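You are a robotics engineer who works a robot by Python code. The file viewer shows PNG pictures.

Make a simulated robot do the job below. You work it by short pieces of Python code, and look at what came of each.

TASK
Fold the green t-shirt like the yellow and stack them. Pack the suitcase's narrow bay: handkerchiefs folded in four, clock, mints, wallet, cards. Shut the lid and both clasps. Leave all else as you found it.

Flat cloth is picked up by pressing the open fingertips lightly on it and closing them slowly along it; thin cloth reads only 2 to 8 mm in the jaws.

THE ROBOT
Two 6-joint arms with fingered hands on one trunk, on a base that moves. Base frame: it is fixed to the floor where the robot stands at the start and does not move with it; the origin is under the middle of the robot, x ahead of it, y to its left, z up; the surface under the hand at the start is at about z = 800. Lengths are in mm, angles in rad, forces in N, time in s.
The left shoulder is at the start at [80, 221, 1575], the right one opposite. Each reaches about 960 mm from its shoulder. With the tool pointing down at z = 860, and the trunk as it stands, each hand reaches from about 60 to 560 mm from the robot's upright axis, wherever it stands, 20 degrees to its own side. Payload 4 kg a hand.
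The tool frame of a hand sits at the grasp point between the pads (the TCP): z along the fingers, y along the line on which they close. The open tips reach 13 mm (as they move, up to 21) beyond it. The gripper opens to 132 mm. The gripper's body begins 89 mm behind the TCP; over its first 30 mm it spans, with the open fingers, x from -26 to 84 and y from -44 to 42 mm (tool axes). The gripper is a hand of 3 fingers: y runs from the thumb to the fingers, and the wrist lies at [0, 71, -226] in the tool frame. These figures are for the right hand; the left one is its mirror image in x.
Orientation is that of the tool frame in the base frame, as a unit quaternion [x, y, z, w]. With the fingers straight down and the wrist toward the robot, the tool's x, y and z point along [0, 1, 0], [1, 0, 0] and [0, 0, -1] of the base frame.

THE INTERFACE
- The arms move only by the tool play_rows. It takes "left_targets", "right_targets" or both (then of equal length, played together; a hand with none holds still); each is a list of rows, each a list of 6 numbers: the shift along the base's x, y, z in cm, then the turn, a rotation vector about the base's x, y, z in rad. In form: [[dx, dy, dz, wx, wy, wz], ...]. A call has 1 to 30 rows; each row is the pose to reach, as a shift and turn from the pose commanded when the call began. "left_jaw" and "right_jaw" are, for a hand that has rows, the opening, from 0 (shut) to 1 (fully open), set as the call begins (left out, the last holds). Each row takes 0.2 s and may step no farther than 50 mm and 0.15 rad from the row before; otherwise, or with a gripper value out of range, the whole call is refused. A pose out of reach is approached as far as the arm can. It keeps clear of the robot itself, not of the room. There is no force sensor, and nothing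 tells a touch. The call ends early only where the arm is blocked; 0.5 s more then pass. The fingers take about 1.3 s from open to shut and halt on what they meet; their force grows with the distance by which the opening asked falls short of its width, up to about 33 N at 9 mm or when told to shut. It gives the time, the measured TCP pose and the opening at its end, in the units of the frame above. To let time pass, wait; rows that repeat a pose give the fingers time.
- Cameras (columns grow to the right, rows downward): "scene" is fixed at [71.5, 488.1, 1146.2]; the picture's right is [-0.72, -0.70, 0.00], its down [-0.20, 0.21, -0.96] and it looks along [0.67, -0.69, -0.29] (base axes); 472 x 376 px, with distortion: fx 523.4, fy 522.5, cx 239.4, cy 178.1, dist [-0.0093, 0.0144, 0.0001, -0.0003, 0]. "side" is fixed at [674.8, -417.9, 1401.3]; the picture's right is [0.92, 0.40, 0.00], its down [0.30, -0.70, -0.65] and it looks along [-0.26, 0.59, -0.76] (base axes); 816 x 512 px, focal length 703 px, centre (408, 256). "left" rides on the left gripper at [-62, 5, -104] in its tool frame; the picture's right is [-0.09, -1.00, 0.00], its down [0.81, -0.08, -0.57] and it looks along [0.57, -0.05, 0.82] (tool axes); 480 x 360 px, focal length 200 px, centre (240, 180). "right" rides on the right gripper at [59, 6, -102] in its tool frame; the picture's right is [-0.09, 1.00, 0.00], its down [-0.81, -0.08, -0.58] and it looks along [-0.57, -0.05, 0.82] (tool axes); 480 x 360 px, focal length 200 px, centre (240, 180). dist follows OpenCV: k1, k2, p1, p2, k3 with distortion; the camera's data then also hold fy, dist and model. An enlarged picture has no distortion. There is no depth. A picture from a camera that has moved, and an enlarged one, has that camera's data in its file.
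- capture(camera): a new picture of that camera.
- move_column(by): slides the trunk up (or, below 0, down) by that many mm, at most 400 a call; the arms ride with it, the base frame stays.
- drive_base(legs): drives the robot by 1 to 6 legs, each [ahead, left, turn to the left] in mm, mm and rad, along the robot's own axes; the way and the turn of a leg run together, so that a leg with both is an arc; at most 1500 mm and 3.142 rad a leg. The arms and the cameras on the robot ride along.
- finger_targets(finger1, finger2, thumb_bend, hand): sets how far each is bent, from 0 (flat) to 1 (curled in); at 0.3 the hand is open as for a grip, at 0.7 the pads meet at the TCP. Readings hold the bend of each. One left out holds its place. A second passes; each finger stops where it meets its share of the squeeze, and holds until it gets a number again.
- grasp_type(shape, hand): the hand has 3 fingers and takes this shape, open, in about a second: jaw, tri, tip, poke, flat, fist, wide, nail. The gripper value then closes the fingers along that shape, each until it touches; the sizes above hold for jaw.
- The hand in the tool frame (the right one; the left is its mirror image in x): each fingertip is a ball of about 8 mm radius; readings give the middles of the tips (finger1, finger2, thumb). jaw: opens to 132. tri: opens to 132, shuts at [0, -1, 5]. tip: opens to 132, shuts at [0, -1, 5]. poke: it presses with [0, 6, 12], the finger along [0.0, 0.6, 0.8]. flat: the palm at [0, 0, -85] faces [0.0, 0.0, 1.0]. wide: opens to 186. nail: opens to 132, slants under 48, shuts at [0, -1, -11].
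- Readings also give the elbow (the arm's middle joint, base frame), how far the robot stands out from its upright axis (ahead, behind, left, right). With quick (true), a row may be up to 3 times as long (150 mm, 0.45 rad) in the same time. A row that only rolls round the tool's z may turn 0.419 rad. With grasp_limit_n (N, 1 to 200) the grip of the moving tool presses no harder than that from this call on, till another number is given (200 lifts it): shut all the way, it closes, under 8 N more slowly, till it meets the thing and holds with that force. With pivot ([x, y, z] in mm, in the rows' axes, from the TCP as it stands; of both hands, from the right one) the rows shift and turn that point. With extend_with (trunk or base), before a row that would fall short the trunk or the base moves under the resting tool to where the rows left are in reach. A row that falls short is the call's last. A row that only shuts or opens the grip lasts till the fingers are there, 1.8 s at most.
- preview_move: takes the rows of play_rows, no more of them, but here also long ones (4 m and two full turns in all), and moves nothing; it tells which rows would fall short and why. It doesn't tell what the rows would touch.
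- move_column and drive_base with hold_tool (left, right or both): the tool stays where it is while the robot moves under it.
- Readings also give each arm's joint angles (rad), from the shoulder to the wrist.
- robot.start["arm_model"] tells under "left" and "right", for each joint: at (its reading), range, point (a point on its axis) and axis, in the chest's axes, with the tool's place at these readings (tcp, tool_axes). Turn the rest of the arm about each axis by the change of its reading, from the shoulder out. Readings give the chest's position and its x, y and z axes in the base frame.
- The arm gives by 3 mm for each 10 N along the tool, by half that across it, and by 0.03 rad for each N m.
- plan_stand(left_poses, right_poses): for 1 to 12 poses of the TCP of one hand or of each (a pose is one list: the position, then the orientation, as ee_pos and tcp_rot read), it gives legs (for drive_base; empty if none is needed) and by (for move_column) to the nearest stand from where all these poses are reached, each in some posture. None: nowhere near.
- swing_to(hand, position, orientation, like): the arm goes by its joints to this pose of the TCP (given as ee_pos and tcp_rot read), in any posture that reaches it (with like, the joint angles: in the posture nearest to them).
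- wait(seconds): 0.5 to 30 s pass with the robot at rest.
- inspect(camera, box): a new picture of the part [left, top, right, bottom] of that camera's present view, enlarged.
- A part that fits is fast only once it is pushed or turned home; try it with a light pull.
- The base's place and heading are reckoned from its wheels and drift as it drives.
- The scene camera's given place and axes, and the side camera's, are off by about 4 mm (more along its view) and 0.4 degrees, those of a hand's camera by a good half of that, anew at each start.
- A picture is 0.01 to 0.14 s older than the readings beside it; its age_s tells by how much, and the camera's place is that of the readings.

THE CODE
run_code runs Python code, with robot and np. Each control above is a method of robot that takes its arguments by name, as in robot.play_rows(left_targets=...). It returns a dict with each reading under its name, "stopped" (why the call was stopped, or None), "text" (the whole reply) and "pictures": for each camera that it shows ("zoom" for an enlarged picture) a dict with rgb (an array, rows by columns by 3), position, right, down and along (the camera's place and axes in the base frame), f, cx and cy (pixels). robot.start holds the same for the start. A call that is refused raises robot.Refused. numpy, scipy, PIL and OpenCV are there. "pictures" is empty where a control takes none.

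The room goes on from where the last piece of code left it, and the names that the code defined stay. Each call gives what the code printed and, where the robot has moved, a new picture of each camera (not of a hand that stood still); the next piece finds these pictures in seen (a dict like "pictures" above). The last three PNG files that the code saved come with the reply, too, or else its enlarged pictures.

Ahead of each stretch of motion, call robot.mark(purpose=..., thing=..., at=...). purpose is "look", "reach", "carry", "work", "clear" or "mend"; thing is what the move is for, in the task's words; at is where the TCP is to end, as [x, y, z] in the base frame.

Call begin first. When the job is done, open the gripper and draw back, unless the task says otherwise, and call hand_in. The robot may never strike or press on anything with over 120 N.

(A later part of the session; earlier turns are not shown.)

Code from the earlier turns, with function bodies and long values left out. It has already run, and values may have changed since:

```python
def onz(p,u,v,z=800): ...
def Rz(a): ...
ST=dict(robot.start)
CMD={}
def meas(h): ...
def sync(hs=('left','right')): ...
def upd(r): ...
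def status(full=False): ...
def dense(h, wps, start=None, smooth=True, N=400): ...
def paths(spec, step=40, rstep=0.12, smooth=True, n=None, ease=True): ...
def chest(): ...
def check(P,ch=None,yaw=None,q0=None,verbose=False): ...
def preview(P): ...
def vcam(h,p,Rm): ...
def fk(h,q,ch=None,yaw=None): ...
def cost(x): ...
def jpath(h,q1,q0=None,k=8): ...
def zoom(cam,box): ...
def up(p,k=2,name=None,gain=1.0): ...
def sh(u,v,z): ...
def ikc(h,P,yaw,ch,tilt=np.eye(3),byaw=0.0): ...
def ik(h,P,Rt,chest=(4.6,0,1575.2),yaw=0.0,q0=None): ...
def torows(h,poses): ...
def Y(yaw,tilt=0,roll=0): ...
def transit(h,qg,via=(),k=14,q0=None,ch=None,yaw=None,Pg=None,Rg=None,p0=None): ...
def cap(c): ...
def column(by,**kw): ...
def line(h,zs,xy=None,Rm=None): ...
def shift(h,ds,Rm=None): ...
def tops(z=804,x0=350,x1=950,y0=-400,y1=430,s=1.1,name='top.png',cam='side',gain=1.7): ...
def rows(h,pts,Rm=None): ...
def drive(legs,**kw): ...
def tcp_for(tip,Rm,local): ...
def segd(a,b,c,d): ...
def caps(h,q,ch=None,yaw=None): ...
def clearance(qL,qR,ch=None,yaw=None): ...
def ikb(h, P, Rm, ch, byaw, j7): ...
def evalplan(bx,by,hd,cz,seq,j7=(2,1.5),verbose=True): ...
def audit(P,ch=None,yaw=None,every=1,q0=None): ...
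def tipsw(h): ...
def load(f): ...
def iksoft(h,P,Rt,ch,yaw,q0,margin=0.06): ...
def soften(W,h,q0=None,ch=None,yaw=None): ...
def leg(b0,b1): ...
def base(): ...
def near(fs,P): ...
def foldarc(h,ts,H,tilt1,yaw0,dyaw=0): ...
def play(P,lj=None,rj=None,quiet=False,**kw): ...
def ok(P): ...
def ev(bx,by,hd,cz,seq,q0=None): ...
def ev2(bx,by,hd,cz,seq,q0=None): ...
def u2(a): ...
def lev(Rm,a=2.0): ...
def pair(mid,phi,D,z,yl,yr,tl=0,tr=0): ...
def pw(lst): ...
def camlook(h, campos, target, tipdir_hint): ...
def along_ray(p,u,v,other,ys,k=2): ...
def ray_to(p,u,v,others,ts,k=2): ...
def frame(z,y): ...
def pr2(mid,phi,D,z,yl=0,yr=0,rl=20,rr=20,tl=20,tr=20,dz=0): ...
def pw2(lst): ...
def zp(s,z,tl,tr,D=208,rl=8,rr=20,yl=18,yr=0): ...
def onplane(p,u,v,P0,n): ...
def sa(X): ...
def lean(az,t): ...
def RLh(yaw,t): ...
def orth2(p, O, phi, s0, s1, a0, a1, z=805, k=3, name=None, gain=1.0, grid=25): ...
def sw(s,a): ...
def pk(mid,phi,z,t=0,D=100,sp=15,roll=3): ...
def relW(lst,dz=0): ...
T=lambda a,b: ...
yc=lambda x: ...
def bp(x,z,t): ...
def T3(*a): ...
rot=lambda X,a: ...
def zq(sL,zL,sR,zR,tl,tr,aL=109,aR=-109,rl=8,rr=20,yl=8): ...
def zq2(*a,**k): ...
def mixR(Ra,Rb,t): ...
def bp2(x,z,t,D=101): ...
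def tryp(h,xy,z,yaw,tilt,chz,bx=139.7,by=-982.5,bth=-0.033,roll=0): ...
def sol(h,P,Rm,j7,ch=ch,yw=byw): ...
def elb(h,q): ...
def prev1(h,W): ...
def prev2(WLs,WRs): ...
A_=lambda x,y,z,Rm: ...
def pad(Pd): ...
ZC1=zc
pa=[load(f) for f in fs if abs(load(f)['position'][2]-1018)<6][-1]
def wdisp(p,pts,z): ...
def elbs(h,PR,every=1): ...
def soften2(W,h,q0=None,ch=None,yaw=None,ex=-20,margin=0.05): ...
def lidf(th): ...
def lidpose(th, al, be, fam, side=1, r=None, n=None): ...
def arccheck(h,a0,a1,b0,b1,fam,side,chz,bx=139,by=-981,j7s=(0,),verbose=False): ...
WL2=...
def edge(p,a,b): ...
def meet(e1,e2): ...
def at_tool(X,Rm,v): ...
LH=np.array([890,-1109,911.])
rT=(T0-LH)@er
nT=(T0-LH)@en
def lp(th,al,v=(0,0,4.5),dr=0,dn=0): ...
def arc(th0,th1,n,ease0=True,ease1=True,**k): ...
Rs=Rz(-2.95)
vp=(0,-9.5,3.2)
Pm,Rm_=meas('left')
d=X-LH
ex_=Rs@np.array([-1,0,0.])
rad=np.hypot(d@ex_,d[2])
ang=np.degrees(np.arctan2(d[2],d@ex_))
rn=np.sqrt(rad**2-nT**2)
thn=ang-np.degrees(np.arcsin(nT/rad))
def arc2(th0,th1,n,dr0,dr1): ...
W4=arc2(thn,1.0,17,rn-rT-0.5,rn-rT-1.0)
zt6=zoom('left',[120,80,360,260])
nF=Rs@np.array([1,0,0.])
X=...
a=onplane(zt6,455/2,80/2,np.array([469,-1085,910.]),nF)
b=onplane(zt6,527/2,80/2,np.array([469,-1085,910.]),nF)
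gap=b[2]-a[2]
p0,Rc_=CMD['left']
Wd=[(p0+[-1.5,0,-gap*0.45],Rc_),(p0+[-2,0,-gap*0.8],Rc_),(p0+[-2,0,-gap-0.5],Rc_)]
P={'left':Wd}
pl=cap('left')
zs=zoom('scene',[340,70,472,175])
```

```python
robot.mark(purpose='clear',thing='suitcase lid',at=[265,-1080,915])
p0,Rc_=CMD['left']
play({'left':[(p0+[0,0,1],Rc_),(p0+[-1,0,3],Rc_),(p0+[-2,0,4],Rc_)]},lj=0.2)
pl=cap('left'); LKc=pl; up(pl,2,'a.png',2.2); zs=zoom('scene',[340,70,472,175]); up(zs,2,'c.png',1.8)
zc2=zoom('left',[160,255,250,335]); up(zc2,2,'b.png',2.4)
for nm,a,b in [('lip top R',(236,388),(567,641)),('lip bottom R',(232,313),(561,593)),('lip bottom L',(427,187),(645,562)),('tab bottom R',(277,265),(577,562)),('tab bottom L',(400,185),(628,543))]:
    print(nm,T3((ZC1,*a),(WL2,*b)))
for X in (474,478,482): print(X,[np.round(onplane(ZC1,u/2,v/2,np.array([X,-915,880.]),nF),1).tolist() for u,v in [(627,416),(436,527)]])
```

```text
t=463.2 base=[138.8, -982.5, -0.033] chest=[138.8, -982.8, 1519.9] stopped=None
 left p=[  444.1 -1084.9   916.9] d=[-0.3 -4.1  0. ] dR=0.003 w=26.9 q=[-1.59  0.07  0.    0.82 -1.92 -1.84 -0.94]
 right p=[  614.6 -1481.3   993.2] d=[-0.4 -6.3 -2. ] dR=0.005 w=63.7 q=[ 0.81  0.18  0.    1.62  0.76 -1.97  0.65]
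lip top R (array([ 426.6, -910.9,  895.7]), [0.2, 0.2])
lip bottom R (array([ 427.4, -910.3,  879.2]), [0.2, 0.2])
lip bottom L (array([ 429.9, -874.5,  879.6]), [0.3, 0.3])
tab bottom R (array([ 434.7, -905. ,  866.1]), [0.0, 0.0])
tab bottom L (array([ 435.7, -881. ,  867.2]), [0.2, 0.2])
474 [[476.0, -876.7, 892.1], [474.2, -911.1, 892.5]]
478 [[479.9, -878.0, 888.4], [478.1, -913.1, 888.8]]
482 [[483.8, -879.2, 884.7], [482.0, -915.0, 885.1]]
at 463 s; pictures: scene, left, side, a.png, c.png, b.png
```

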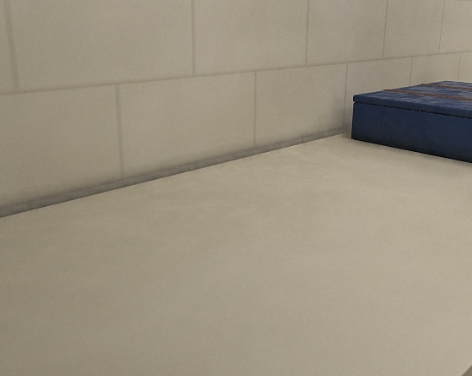

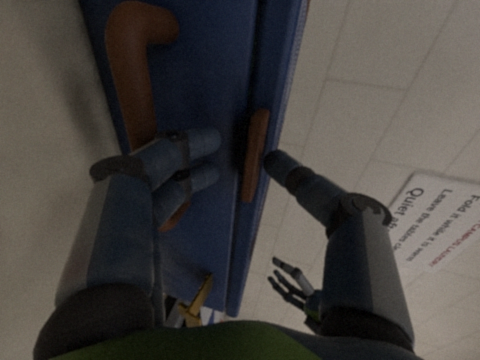

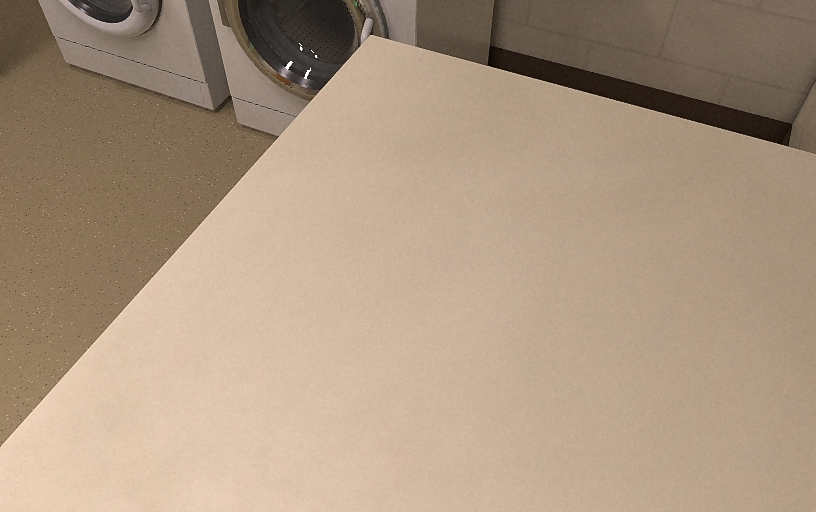

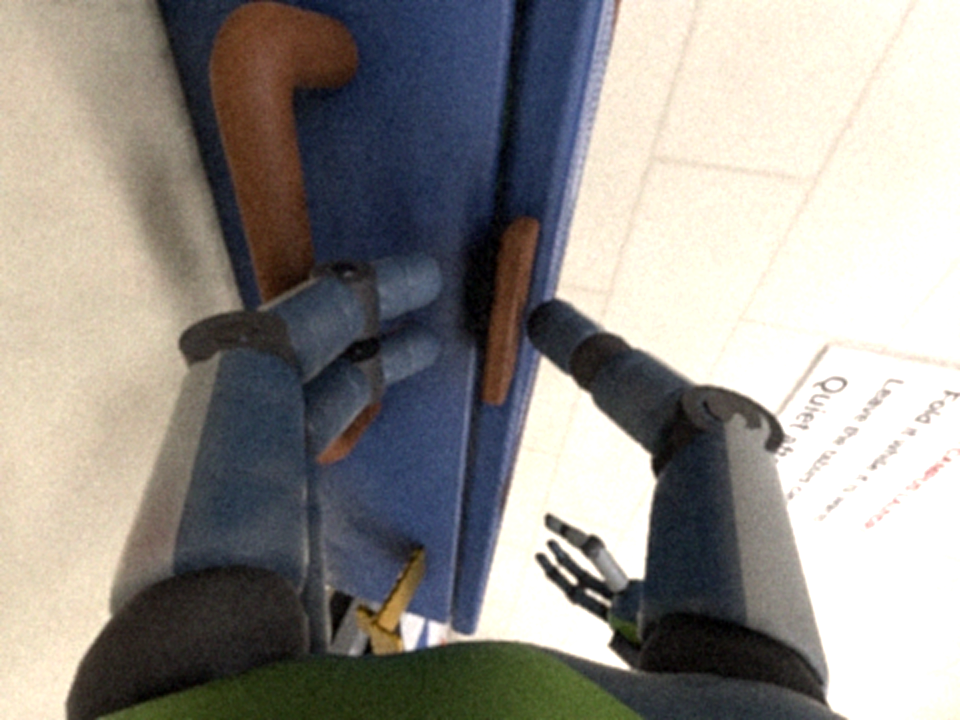

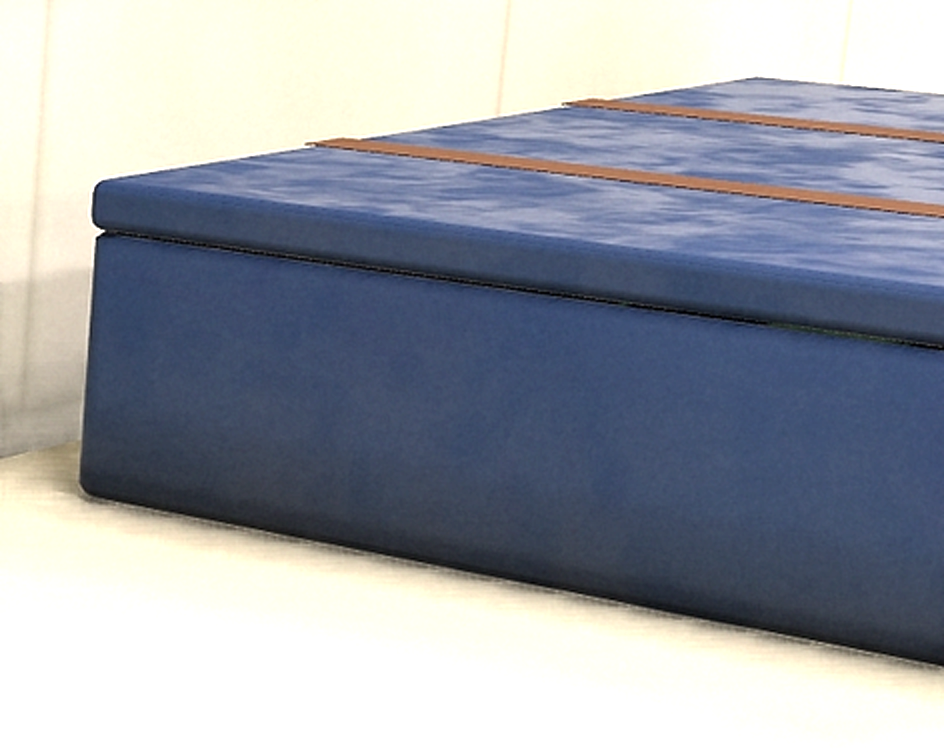

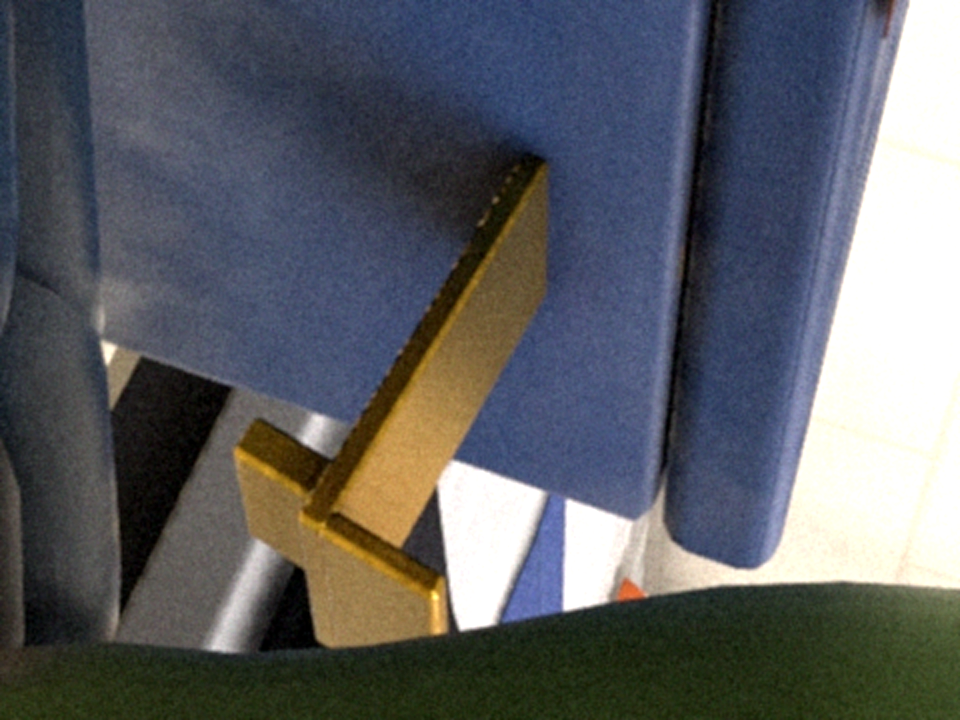

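```python
def clR(h,pitch=20,inw=0):
    s=1 if h=='right' else -1
    z=Rs@Rz(s*inw)@np.array([np.cos(np.radians(pitch)),0,-np.sin(np.radians(pitch))]); y=Rs@Rz(s*inw)@np.array([0,-s,0.])
    return frame(z,y)
print(np.round(clR('right'),2),np.round(clR('left'),2))
for bx in (-10,-45,-80):
    chh=np.array([bx,-977,1520.])
    for h,y,x in (('left',-893,475),('right',-1277,456)):
        for dx,z in ((-85,875),(-32,845),(-10,905)):
            out=[]
            for j5,j7 in ((-2,0),(2,0),(-1,2),(1,-2),(-1,-2),(1,2),(0,1.5),(0,-1.5)):
                for j6 in (-1,1):
                    q,e=ik(h,np.array([x+dx,y,z]),clR(h),chh,-0.033,[0,0,0,1.3,j5,j6,j7])
                    if e<1 and not any(np.abs(q-o).max()<0.05 for o in out): out.append(q)
            print(bx,h,dx,[np.round(o,2).tolist() for o in out],elb(h,out[0]) if out else None)
print('floor things behind',np.round(onz(pa,447/2,575/2,0)),np.round(onz(pa,560/2,645/2,0)))
```

```text
[[ 0.34 -0.05  0.94]
 [-0.02 -1.   -0.05]
 [ 0.94 -0.   -0.34]] [[-0.34  0.05  0.94]
 [ 0.02  1.   -0.05]
 [-0.94  0.   -0.34]]
-10 left -85 [[-0.42, -0.49, 0.0, 1.48, 2.31, -0.43, -0.65], [-0.42, -0.49, 0.0, 1.48, -0.83, 0.43, 2.49]] [ -55.  280. -348.]
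-10 left -32 [[-0.28, -0.33, 0.0, 1.27, 2.17, -0.55, -0.57], [-0.28, -0.33, 0.0, 1.27, -0.97, 0.55, 2.57]] [  -6.  245. -367.]
-10 left -10 [[-0.25, -0.38, 0.0, 1.52, 1.81, -0.5, -0.18], [-0.25, -0.38, 0.0, 1.52, -1.33, 0.5, 2.96]] [ -25.  247. -362.]
-10 right -85 [[0.93, -0.39, 0.0, 1.43, 1.31, -1.49, -0.3], [0.93, -0.39, 0.0, 1.43, -1.83, 1.49, 2.84]] [  12. -135. -361.]
-10 right -32 [[0.71, -0.25, 0.0, 1.22, 1.43, -1.3, -0.34], [0.71, -0.25, 0.0, 1.22, -1.71, 1.3, 2.81]] [  33. -183. -372.]
-10 right -10 [[0.64, -0.32, 0.0, 1.48, 1.4, -1.27, -0.12]] [  12. -173. -368.]
-45 left -85 [[-0.32, -0.42, 0.0, 1.44, 2.1, -0.48, -0.47], [-0.32, -0.42, 0.0, 1.44, -1.04, 0.48, 2.67]] [ -37.  258. -357.]
-45 left -32 [[-0.23, -0.25, 0.0, 1.22, 2.07, -0.58, -0.49], [-0.23, -0.25, 0.0, 1.22, -1.07, 0.58, 2.65]] [  21.  234. -372.]
-45 left -10 [[-0.2, -0.3, 0.0, 1.47, 1.73, -0.53, -0.12]] [   3.  236. -369.]
-45 right -85 [[0.77, -0.34, 0.0, 1.39, 1.38, -1.37, -0.26], [0.77, -0.34, 0.0, 1.39, -1.76, 1.37, 2.89]] [  13. -159. -366.]
-45 right -32 [[0.61, -0.19, 0.0, 1.16, 1.48, -1.21, -0.31], [0.61, -0.19, 0.0, 1.16, -1.66, 1.21, 2.83]] [  49. -202. -375.]
-45 right -10 [[0.55, -0.25, 0.0, 1.42, 1.43, -1.19, -0.09]] [  30. -192. -373.]
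-80 left -85 [[-0.26, -0.35, 0.0, 1.4, 1.97, -0.52, -0.37], [-0.25, -0.35, 0.0, 1.4, -1.17, 0.52, 2.78]] [ -13.  244. -365.]
-80 left -32 [[-0.19, -0.17, 0.0, 1.15, 2.01, -0.6, -0.45], [-0.19, -0.17, 0.0, 1.15, -1.13, 0.6, 2.69]] [  51.  226. -376.]
-80 left -10 [[-0.17, -0.22, 0.0, 1.4, 1.69, -0.56, -0.08]] [  33.  228. -374.]
-80 right -85 [[0.66, -0.28, 0.0, 1.35, 1.43, -1.27, -0.22], [0.66, -0.28, 0.0, 1.35, -1.72, 1.27, 2.92]] [  23. -180. -371.]
-80 right -32 [[0.52, -0.11, 0.0, 1.09, 1.52, -1.15, -0.3], [0.52, -0.11, 0.0, 1.09, -1.62, 1.15, 2.84]] [  72. -218. -377.]
-80 right -10 [[0.48, -0.17, 0.0, 1.36, 1.45, -1.13, -0.07]] [  53. -209. -376.]
floor things behind [-1433.  -848.     0.] [-2391. -1395.     0.]
at 463 s; pictures: none, as the robot has not moved
```

```python
def clL(p=20):
    z=Rs@np.array([np.cos(np.radians(p)),0,-np.sin(np.radians(p))]); return frame(z,[0,0,-1])
chh=np.array([-46,-977,1520.]); q=np.array(ST['left_joint angles'])
for X in [(270,-1075,917),(310,-980,910),(380,-895,903),(459,-893,903),(481,-893,967)]:
    q,e=ik('left',np.array(X,float),clL(),chh,-0.033,q); print(X,np.round(q,2),round(e,1),elb('left',q))
```

```text
(270, -1075, 917) [-1.55 -0.    0.    1.   -1.88 -1.73 -1.01] 0.0 [  77.  183. -375.]
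(310, -980, 910) [-1.37 -0.23  0.    1.19 -1.98 -1.59 -0.93] 0.0 [  67.  267. -374.]
(380, -895, 903) [-0.83 -0.33  0.    1.24 -2.34 -1.26 -0.65] 0.0 [  20.  283. -367.]
(459, -893, 903) [-0.55 -0.19  0.    1.13 -2.58 -1.1  -0.48] 0.0 [  48.  238. -375.]
(481, -893, 967) [-0.5  -0.26  0.    1.42 -2.55 -0.89 -0.58] 0.0 [  25.  249. -372.]
at 463 s; pictures: none, as the robot has not moved
```

```python
robot.mark(purpose='reach',thing='clasps',at=[390,-893,904])
drive([[-185,0,0]])
pl=cap('left'); up(pl,2,'a.png',2.0); pr=cap('right'); up(pr,2,'b.png',1.3); DL,DR=pl,pr
```

```text
t=465.6 base=[-40.3, -974.2, -0.029] chest=[-37.8, -978.3, 1519.9] stopped=None
 left p=[  267.6 -1080.    916.7] d=[-0.3 -4.1  0. ] dR=0.001 w=26.6 q=[-1.59  0.08  0.    0.82 -1.92 -1.84 -0.94]
 right p=[  439.1 -1475.7   992.7] d=[-0.4 -6.3 -2. ] dR=0.003 w=63.7 q=[ 0.81  0.18  0.    1.62  0.76 -1.96  0.65]
at 466 s; pictures: scene, right, left, side, a.png, b.png
```

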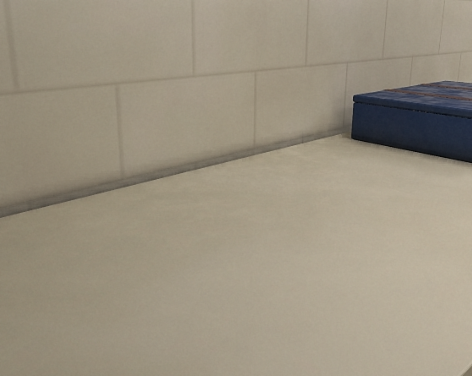

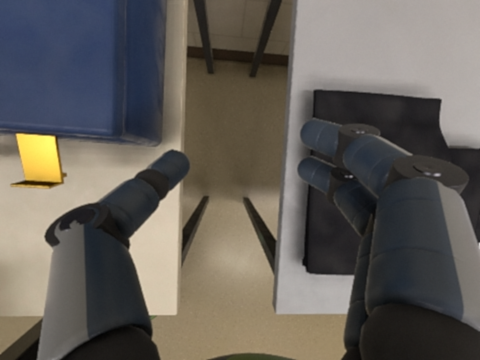

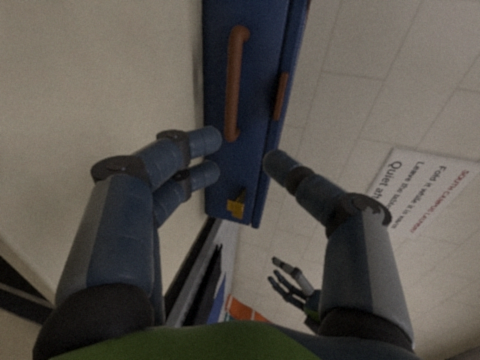

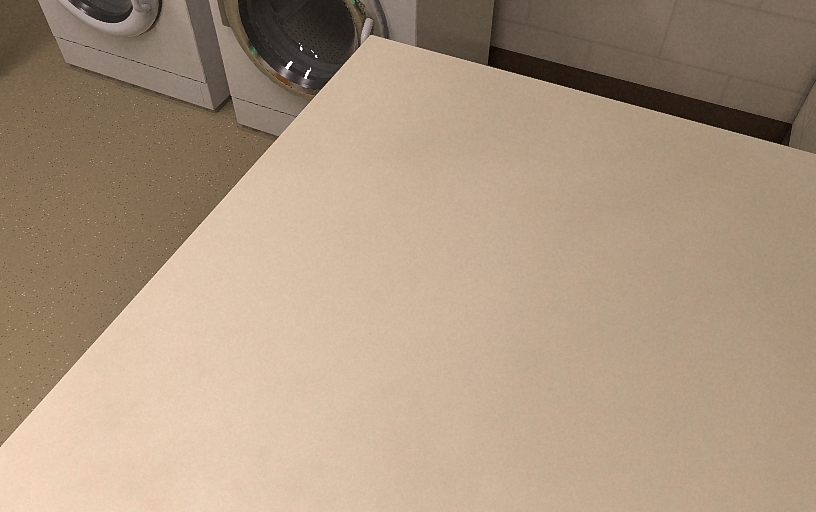

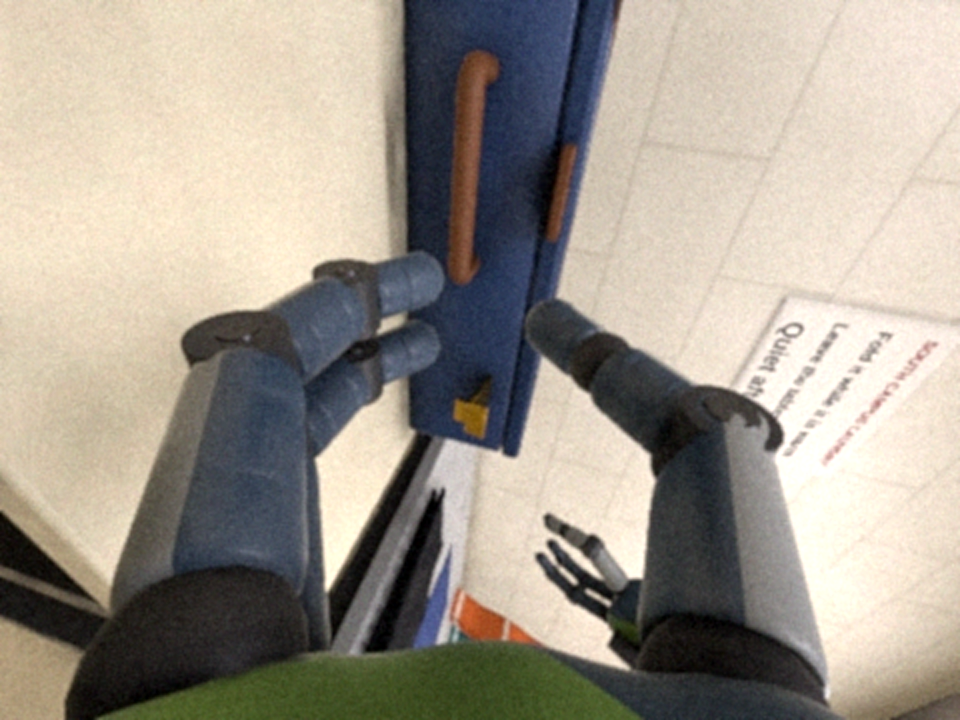

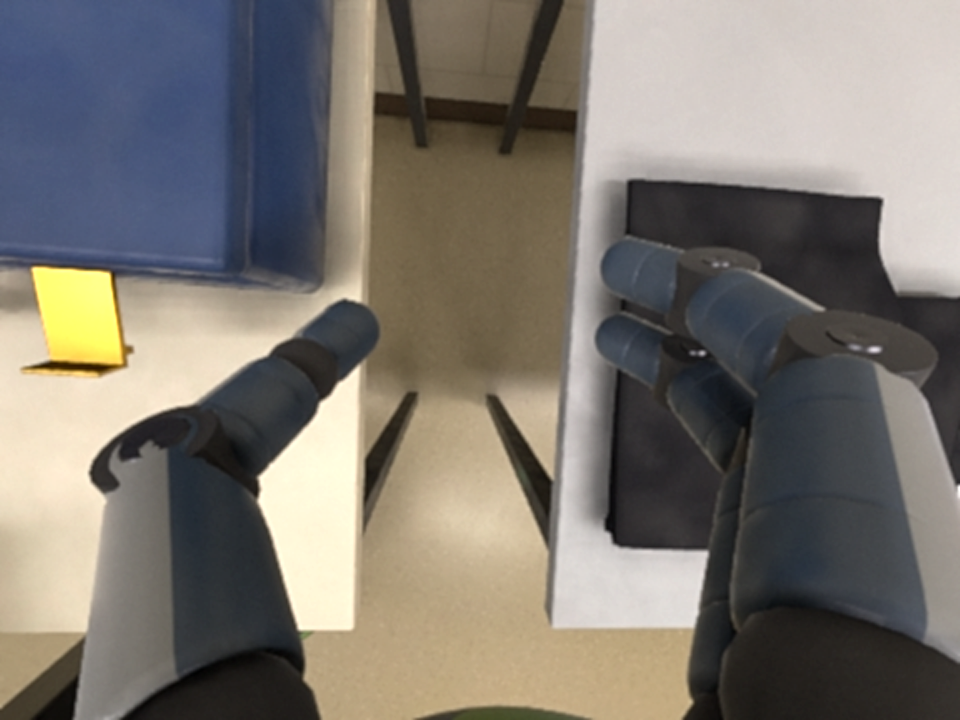

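```python
zA=zoom('left',[212,180,272,230]); zB=zoom('right',[0,120,90,200]); up(zA,2,'a.png',2.4); up(zB,2,'b.png',1.0)
print('lip top L',T3((DL,488,408),(DR,22,371)),'lip top R',T3((DL,483,439),(DR,99,376)))
print('hinge R',np.round(onz(DR,113/2,271/2,890)),'hinge L',np.round(onz(DR,32/2,266/2,890)))
RcR=clR('right'); RcL=clL()
vR=np.array([12,7,5.]); vL=np.array([0,53,5.])
OFR=np.array([0.3,6.0,1.8])
def atR(X): return (np.array(X,float)-RcR@vR+OFR,RcR)
def atL(X): return (np.array(X,float)-RcL@vL+np.array([0.3,4.5,0]),RcL)
c,yw=chest()
gR=atR((385,-1273,862)); qg,e=ik('right',*gR,c,yw,[0.77,-0.34,0,1.39,1.38,-1.37,-0.26]); print(e)
WR=transit('right',qg,via=[(375,-1400,965),(355,-1310,900)],k=10,Pg=gR[0],Rg=gR[1])
pL=CMD['left'][0]
WL=[(np.array([295,-1000,914.]),mixR(CMD['left'][1],RcL,0.5)),atL((335,-905,856)),atL((385,-890,853))]
PR=soften2(paths({'right':WR},step=36,rstep=0.11)['right'],'right',ex=-12); PL=paths({'left':WL},step=26,rstep=0.1)['left']
P=pad({'left':PL,'right':PR}); print(len(PL),len(PR),ok(P)); audit(P,every=1)
```

```text
lip top L (array([  414.6, -1259.9,   898.6]), [3.3, 3.3]) lip top R (array([  412. , -1296.1,   899.2]), [2.0, 2.0])
hinge R [  462. -1300.   890.] hinge L [  463. -1263.   890.]
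4.010237899120931e-13
11 10 True
0  l [  272. -1062.   916.] z[ 1.  -0.  -0.3] e0 dq0.08 low835 | r [  428. -1460.   992.] z[ 0.6 -0.1 -0.8] e0 dq0.07 low1008 | (183, 'neck-upper')
1  l [  280. -1039.   916.] z[ 1.  -0.  -0.3] e0 dq0.09 low837 | r [  408. -1444.   986.] z[ 0.6 -0.1 -0.8] e0 dq0.11 low998 | (173, 'wrist-upper')
2  l [  289. -1016.   915.] z[ 1.  -0.  -0.3] e0 dq0.08 low840 | r [  389. -1424.   977.] z[ 0.7 -0.1 -0.7] e0 dq0.11 low985 | (165, 'wrist-upper')
3  l [ 298. -993.  914.] z[ 1.  -0.  -0.3] e0 dq0.06 low842 | r [  376. -1401.   966.] z[ 0.8 -0.1 -0.6] e0 dq0.11 low970 | (163, 'wrist-upper')
4  l [ 307. -970.  913.] z[ 0.9 -0.  -0.3] e0 dq0.05 low843 | r [  366. -1374.   949.] z[ 0.8 -0.1 -0.6] e0 dq0.12 low951 | (169, 'wrist-upper')
5  l [ 316. -948.  911.] z[ 0.9 -0.  -0.3] e0 dq0.07 low844 | r [  359. -1347.   930.] z[ 0.9 -0.1 -0.5] e0 dq0.11 low928 | (180, 'wrist-upper')
6  l [ 327. -926.  910.] z[ 0.9 -0.  -0.3] e0 dq0.09 low845 | r [  355. -1320.   909.] z[ 0.9 -0.1 -0.4] e0 dq0.11 low905 | (196, 'wrist-upper')
7  l [ 342. -906.  908.] z[ 0.9 -0.  -0.3] e0 dq0.13 low847 | r [  357. -1294.   887.] z[ 0.9 -0.1 -0.4] e0 dq0.12 low880 | (218, 'wrist-upper')
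8  l [ 363. -894.  906.] z[ 0.9 -0.  -0.3] e0 dq0.17 low847 | r [  369. -1270.   865.] z[ 0.9 -0.1 -0.4] e0 dq0.13 low856 | (241, 'wrist-fore')
9  l [ 387. -888.  905.] z[ 0.9 -0.  -0.3] e0 dq0.15 low847 | r [  377. -1260.   854.] z[ 0.9 -0.  -0.3] e0 dq0.07 low845 | (254, 'wrist-fore')
10  l [ 399. -886.  905.] z[ 0.9 -0.  -0.3] e0 dq0.06 low846 | r [  377. -1260.   854.] z[ 0.9 -0.  -0.3] e0 dq0.00 low845 | (260, 'wrist-fore')
at 466 s; pictures: scene, side, a.png, b.png
```

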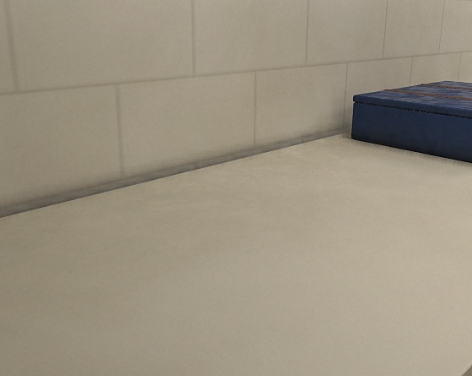

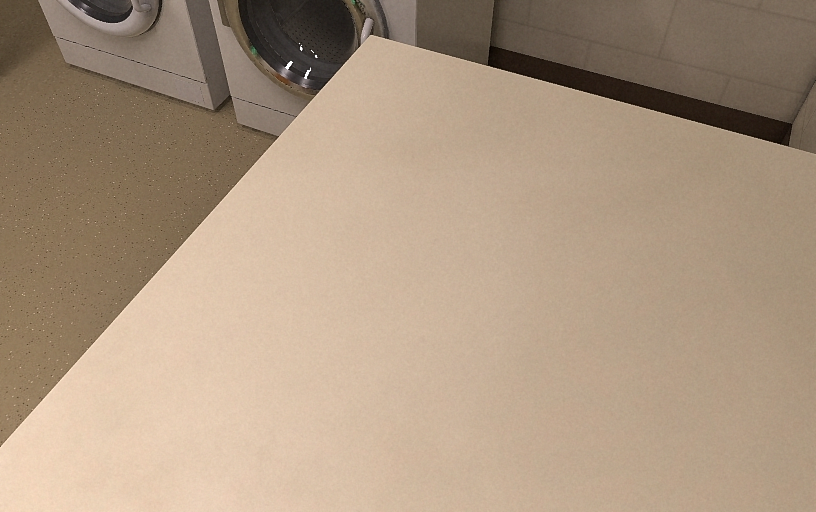

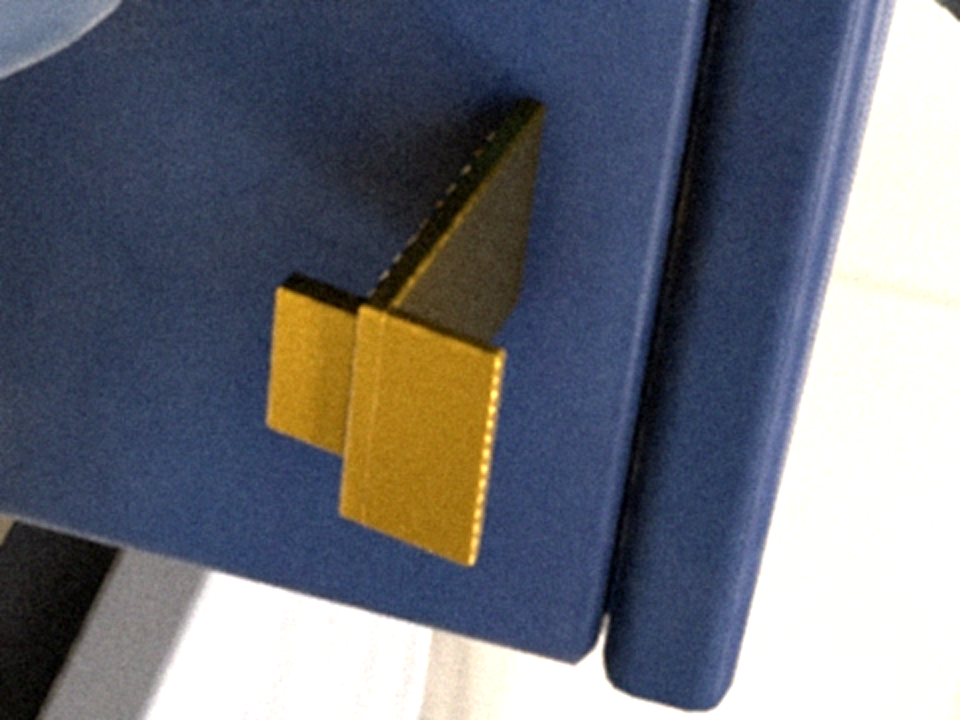

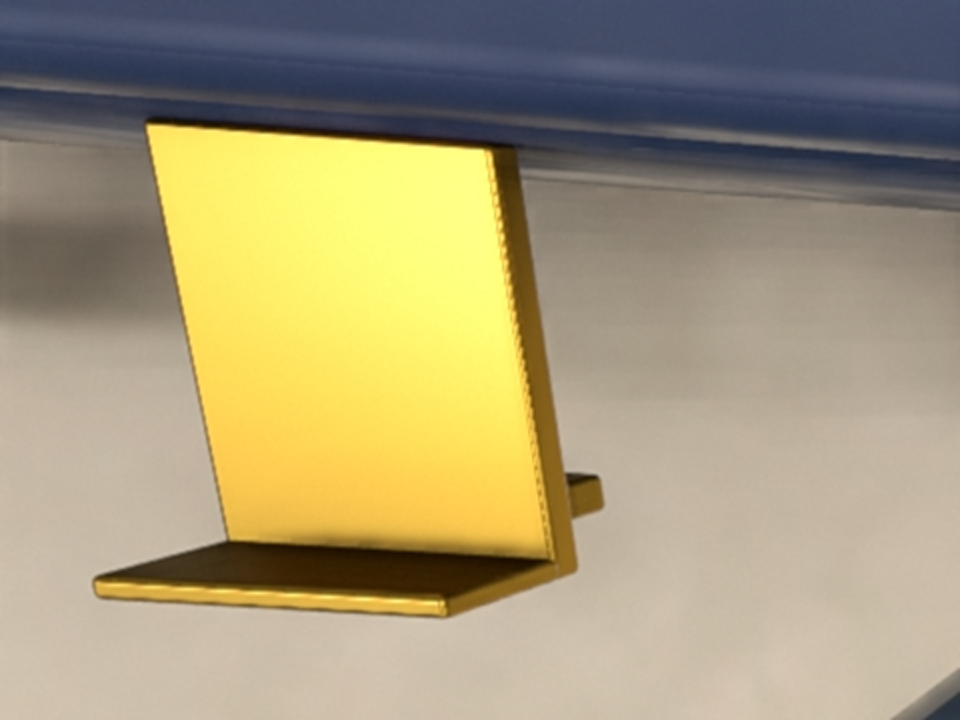

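```python
gR=atR((385,-1279,858)); qg,e=ik('right',*gR,c,yw,[0.77,-0.34,0,1.39,1.38,-1.37,-0.26])
WR=transit('right',qg,via=[(375,-1400,965),(355,-1315,900)],k=10,Pg=gR[0],Rg=gR[1])
PR=soften2(paths({'right':WR},step=36,rstep=0.11)['right'],'right',ex=-12)
P=pad({'left':PL,'right':PR}); assert ok(P)
robot.mark(purpose='reach',thing='clasps',at=[float(v) for v in PL[-1][0]])
play(P,lj=0.68,rj=0,grasp_limit_n=30); status(True); print(tipsw('left'),tipsw('right'))
pl=cap('left'); up(pl,2,'a.png',2.0); pr=cap('right'); up(pr,2,'b.png',1.2); EL,ER=pl,pr
```

```text
t=469.4 base=[-40.3, -974.2, -0.029] chest=[-39.2, -976.3, 1519.9] stopped=None
 left p=[ 398.5 -890.5  904.3] d=[-0.2 -4.3 -0.2] dR=0.008 w=89.9 q=[-0.78 -0.32  0.    1.23 -2.39 -1.24 -0.61]
 right p=[  376.7 -1271.4   848.9] d=[-0.2 -5.8 -1.3] dR=0.006 w=0.0 q=[ 0.77 -0.31  0.    1.28  1.4  -1.35 -0.34]
t=469.4 base=[-40.3, -974.2, -0.029] chest=[-39.2, -976.3, 1519.9] stopped=None
 left p=[ 398.5 -890.5  904.3] d=[-0.2 -4.3 -0.2] dR=0.008 w=89.9 q=[-0.78 -0.32  0.    1.23 -2.39 -1.24 -0.61]
   tips=[[-11.7, 52.4, 4.3], [11.8, 51.3, 6.1], [0.4, -53.9, 3.8]] bend=[0.43, 0.43, 0.43]
 right p=[  376.7 -1271.4   848.9] d=[-0.2 -5.8 -1.3] dR=0.006 w=0.0 q=[ 0.77 -0.31  0.    1.28  1.4  -1.35 -0.34]
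   tips=[[12.4, -0.2, 2.4], [-12.7, -1.7, 3.0], [0.4, -1.2, 0.1]] bend=[0.74, 0.74, 0.76]
[[ 385.61 -878.26  853.45]
 [ 386.45 -901.83  853.96]
 [ 420.1  -891.89  953.81]] [[  383.24 -1271.47   859.71]
 [  375.21 -1269.68   835.94]
 [  376.99 -1270.21   849.24]]
at 469 s; pictures: scene, right, left, side, a.png, b.png
```

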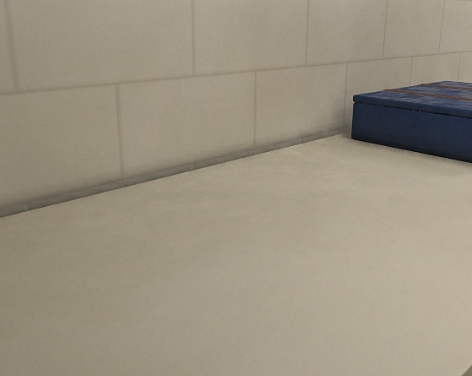

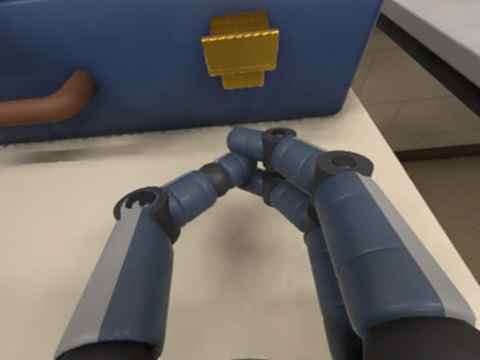

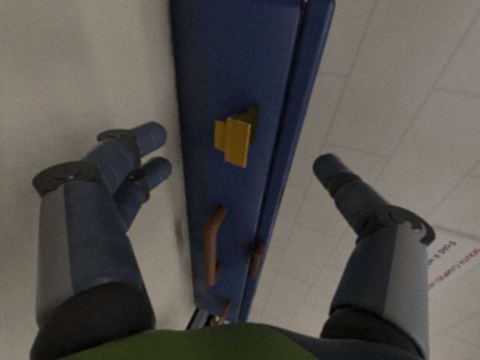

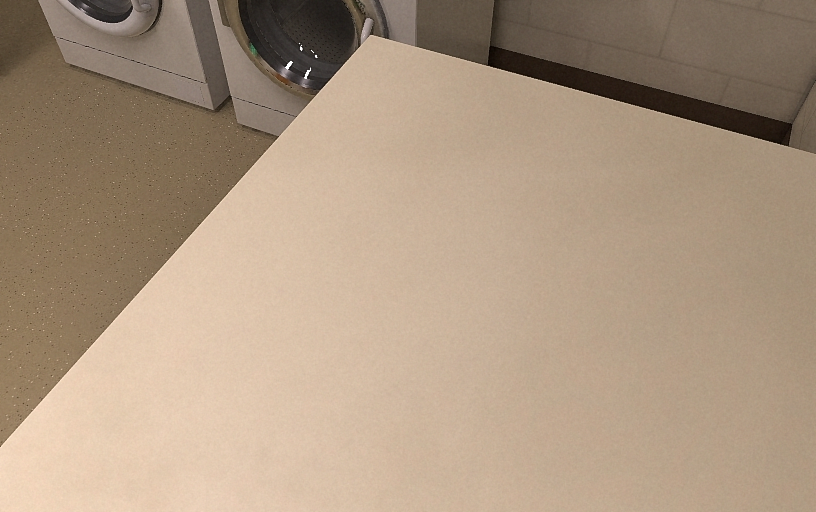

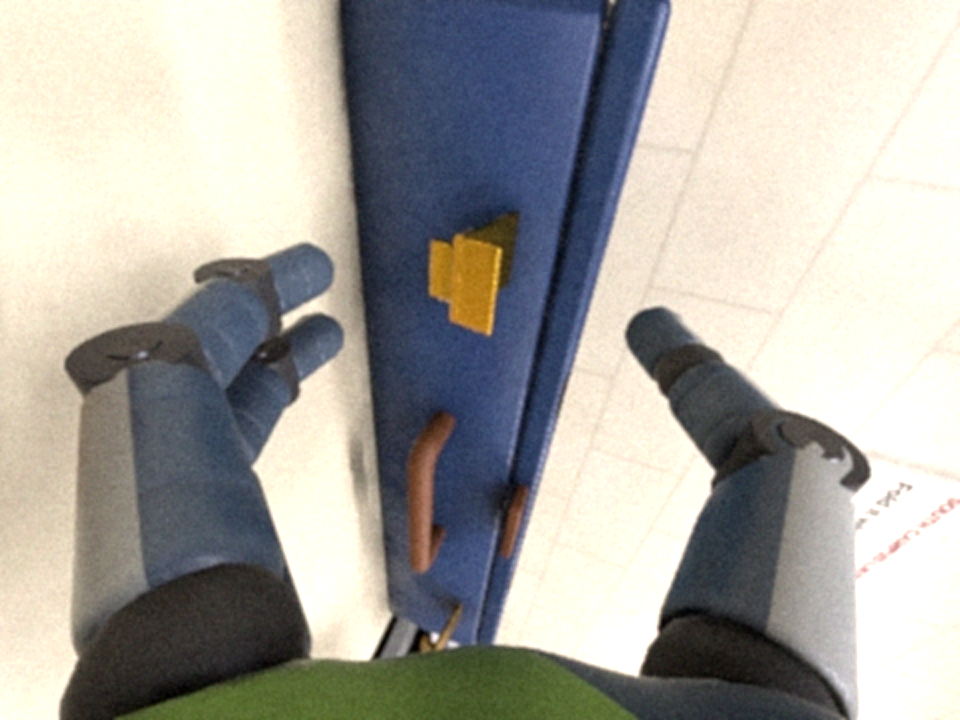

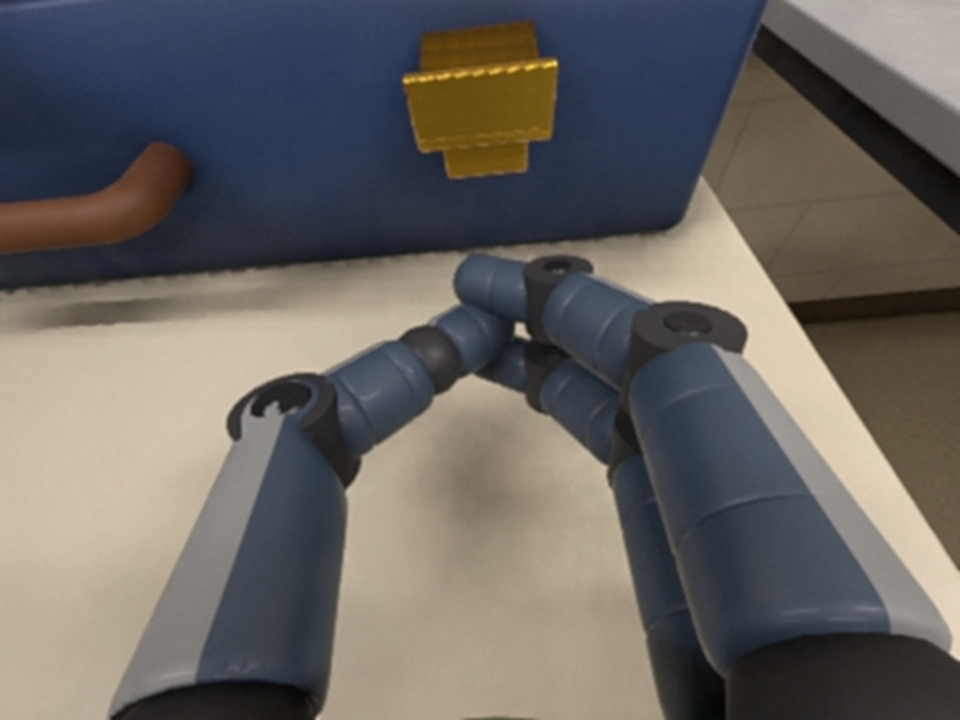

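```python
zE=zoom('left',[195,95,285,175]); up(zE,2,'a.png',2.4); zF=zoom('right',[185,0,305,100]); up(zF,2,'b.png',1.4)
print('R lip top L',T3((ER,403,77),(zB,94,585)),'R lip top R',T3((ER,557,61),(zB,446,608)))
print('R hinge L',T3((ER,421,35),(zB,147,122)),'R hinge R',T3((ER,532,22),(zB,492,148)))
print('R tab bottom R',T3((ER,528,171),(zB,604,505)))
print('pull tab',T3((EL,514,487),(DL,563,145)),T3((EL,500,556),(DL,546,239)))
for nm,u,v,z in [('lip top L',501,247,896.3),('lip top R',491,336,896.3),('lip bot L',454,234,879.5),('lip bot R',448,319,879.5),('tab bot L',430,239,866.6),('tab bot R',428,294,866.6),('hinge L',519,212,892)]:
    print(nm,np.round(onz(EL,u/2,v/2,z),1))
```

```text
R lip top L (array([  412.8, -1259. ,   895.6]), [0.7, 0.7]) R lip top R (array([  410.7, -1294.3,   895.6]), [0.6, 0.6])
R hinge L (array([  462.7, -1261.6,   888.9]), [0.6, 0.6]) R hinge R (array([  461. , -1296.6,   889. ]), [0.6, 0.6])
R tab bottom R (array([  419.7, -1289.2,   865.2]), [0.2, 0.2])
pull tab (array([  470.7, -1058.4,   918.6]), [0.2, 0.2]) (array([  450.4, -1114.9,   920.8]), [0.3, 0.3])
lip top L [ 445.4 -882.2  896.3]
lip top R [ 445.9 -923.8  896.3]
lip bot L [ 438.7 -878.4  879.5]
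lip bot R [ 435.8 -914.   879.5]
tab bot L [ 445.2 -885.2  866.6]
tab bot R [ 443.4 -909.2  866.6]
hinge L [ 486.2 -881.   892. ]
at 469 s; pictures: a.png, b.png
```

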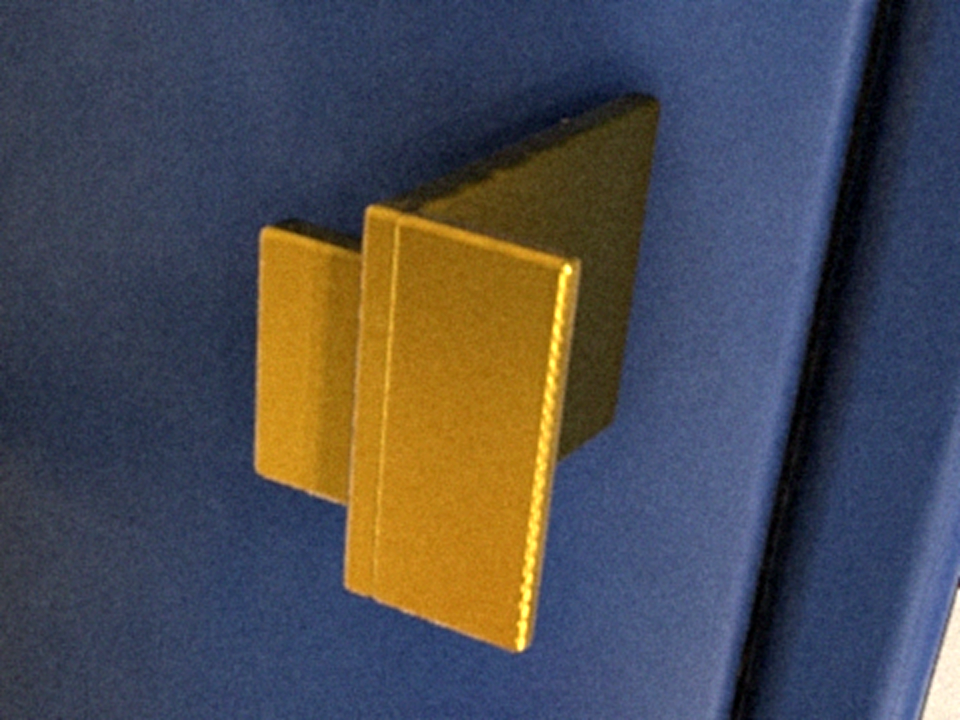

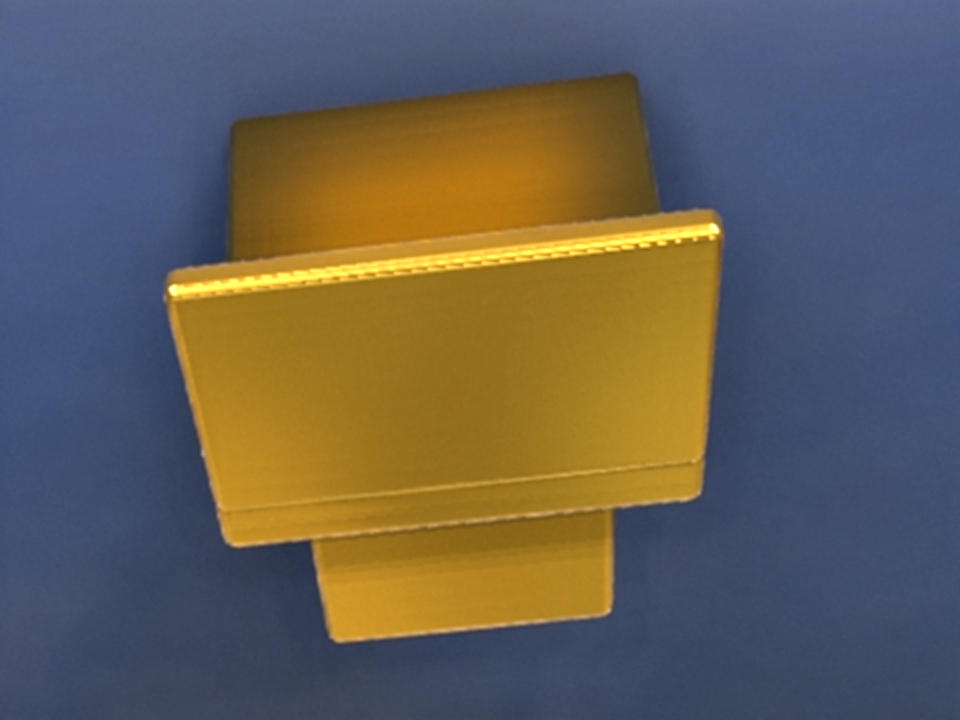

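```python
print('case foot',np.round(onz(ER,400/2,252/2,802)),np.round(onz(EL,352/2,150/2,802)))
HR_=np.array([461,-1279,0.]); HL_=np.array([481.5,-896.5,0.]); fx=Rs@np.array([1,0,0.])
vR=np.array([12.4,2.5,2.4]); vL=np.array([0,52,5.2])
def cR(dx,z): return atR(HR_+fx*dx+[0,0,z])
def cL(dx,z): return atL(HL_+fx*dx+[0,0,z])
K=[(-55,852),(-33,851.5),(-30,862),(-31,884),(-25,903),(-17,912)]
P=paths({'left':[cL(*k) for k in K],'right':[cR(*k) for k in K]},step=10,rstep=0.1)
print(len(P['left'])); assert ok(P)
robot.mark(purpose='work',thing='clasps',at=[float(v) for v in cR(-8,914)[0]])
play(P); status(True); print(tipsw('left'),tipsw('right'))
pl=cap('left'); up(pl,2,'a.png',2.2); pr=cap('right'); up(pr,2,'b.png',1.3)
```

```text
case foot [  468. -1232.   802.] [ 491. -868.  802.]
14
t=472.9 base=[-40.3, -974.2, -0.029] chest=[-39.3, -976.3, 1519.9] stopped=None
 left p=[ 476.7 -896.   962.2] d=[-1.  -4.2 -0.4] dR=0.003 w=89.6 q=[-0.55 -0.27  0.    1.42 -2.51 -0.93 -0.6 ]
 right p=[  437.1 -1275.7   901.1] d=[-0.9 -6.4 -1.9] dR=0.006 w=0.0 q=[ 0.6  -0.28  0.    1.44  1.42 -1.23 -0.11]
t=472.9 base=[-40.3, -974.2, -0.029] chest=[-39.3, -976.3, 1519.9] stopped=None
 left p=[ 476.7 -896.   962.2] d=[-1.  -4.2 -0.4] dR=0.003 w=89.6 q=[-0.55 -0.27  0.    1.42 -2.51 -0.93 -0.6 ]
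   tips=[[-11.7, 52.4, 4.3], [12.7, 53.5, 5.5], [0.4, -53.9, 3.8]] bend=[0.43, 0.43, 0.43]
 right p=[  437.1 -1275.7   901.1] d=[-0.9 -6.4 -1.9] dR=0.006 w=0.0 q=[ 0.6  -0.28  0.    1.44  1.42 -1.23 -0.11]
   tips=[[12.2, -0.9, 1.0], [-11.9, -1.8, 2.8], [-0.2, -0.7, -0.3]] bend=[0.74, 0.74, 0.76]
[[ 463.47 -883.69  911.46]
 [ 462.92 -908.1   910.07]
 [ 498.65 -897.46 1011.56]] [[  442.29 -1275.01   912.2 ]
 [  435.71 -1273.88   888.96]
 [  436.78 -1274.98   901.01]]
at 473 s; pictures: scene, right, left, side, a.png, b.png
```

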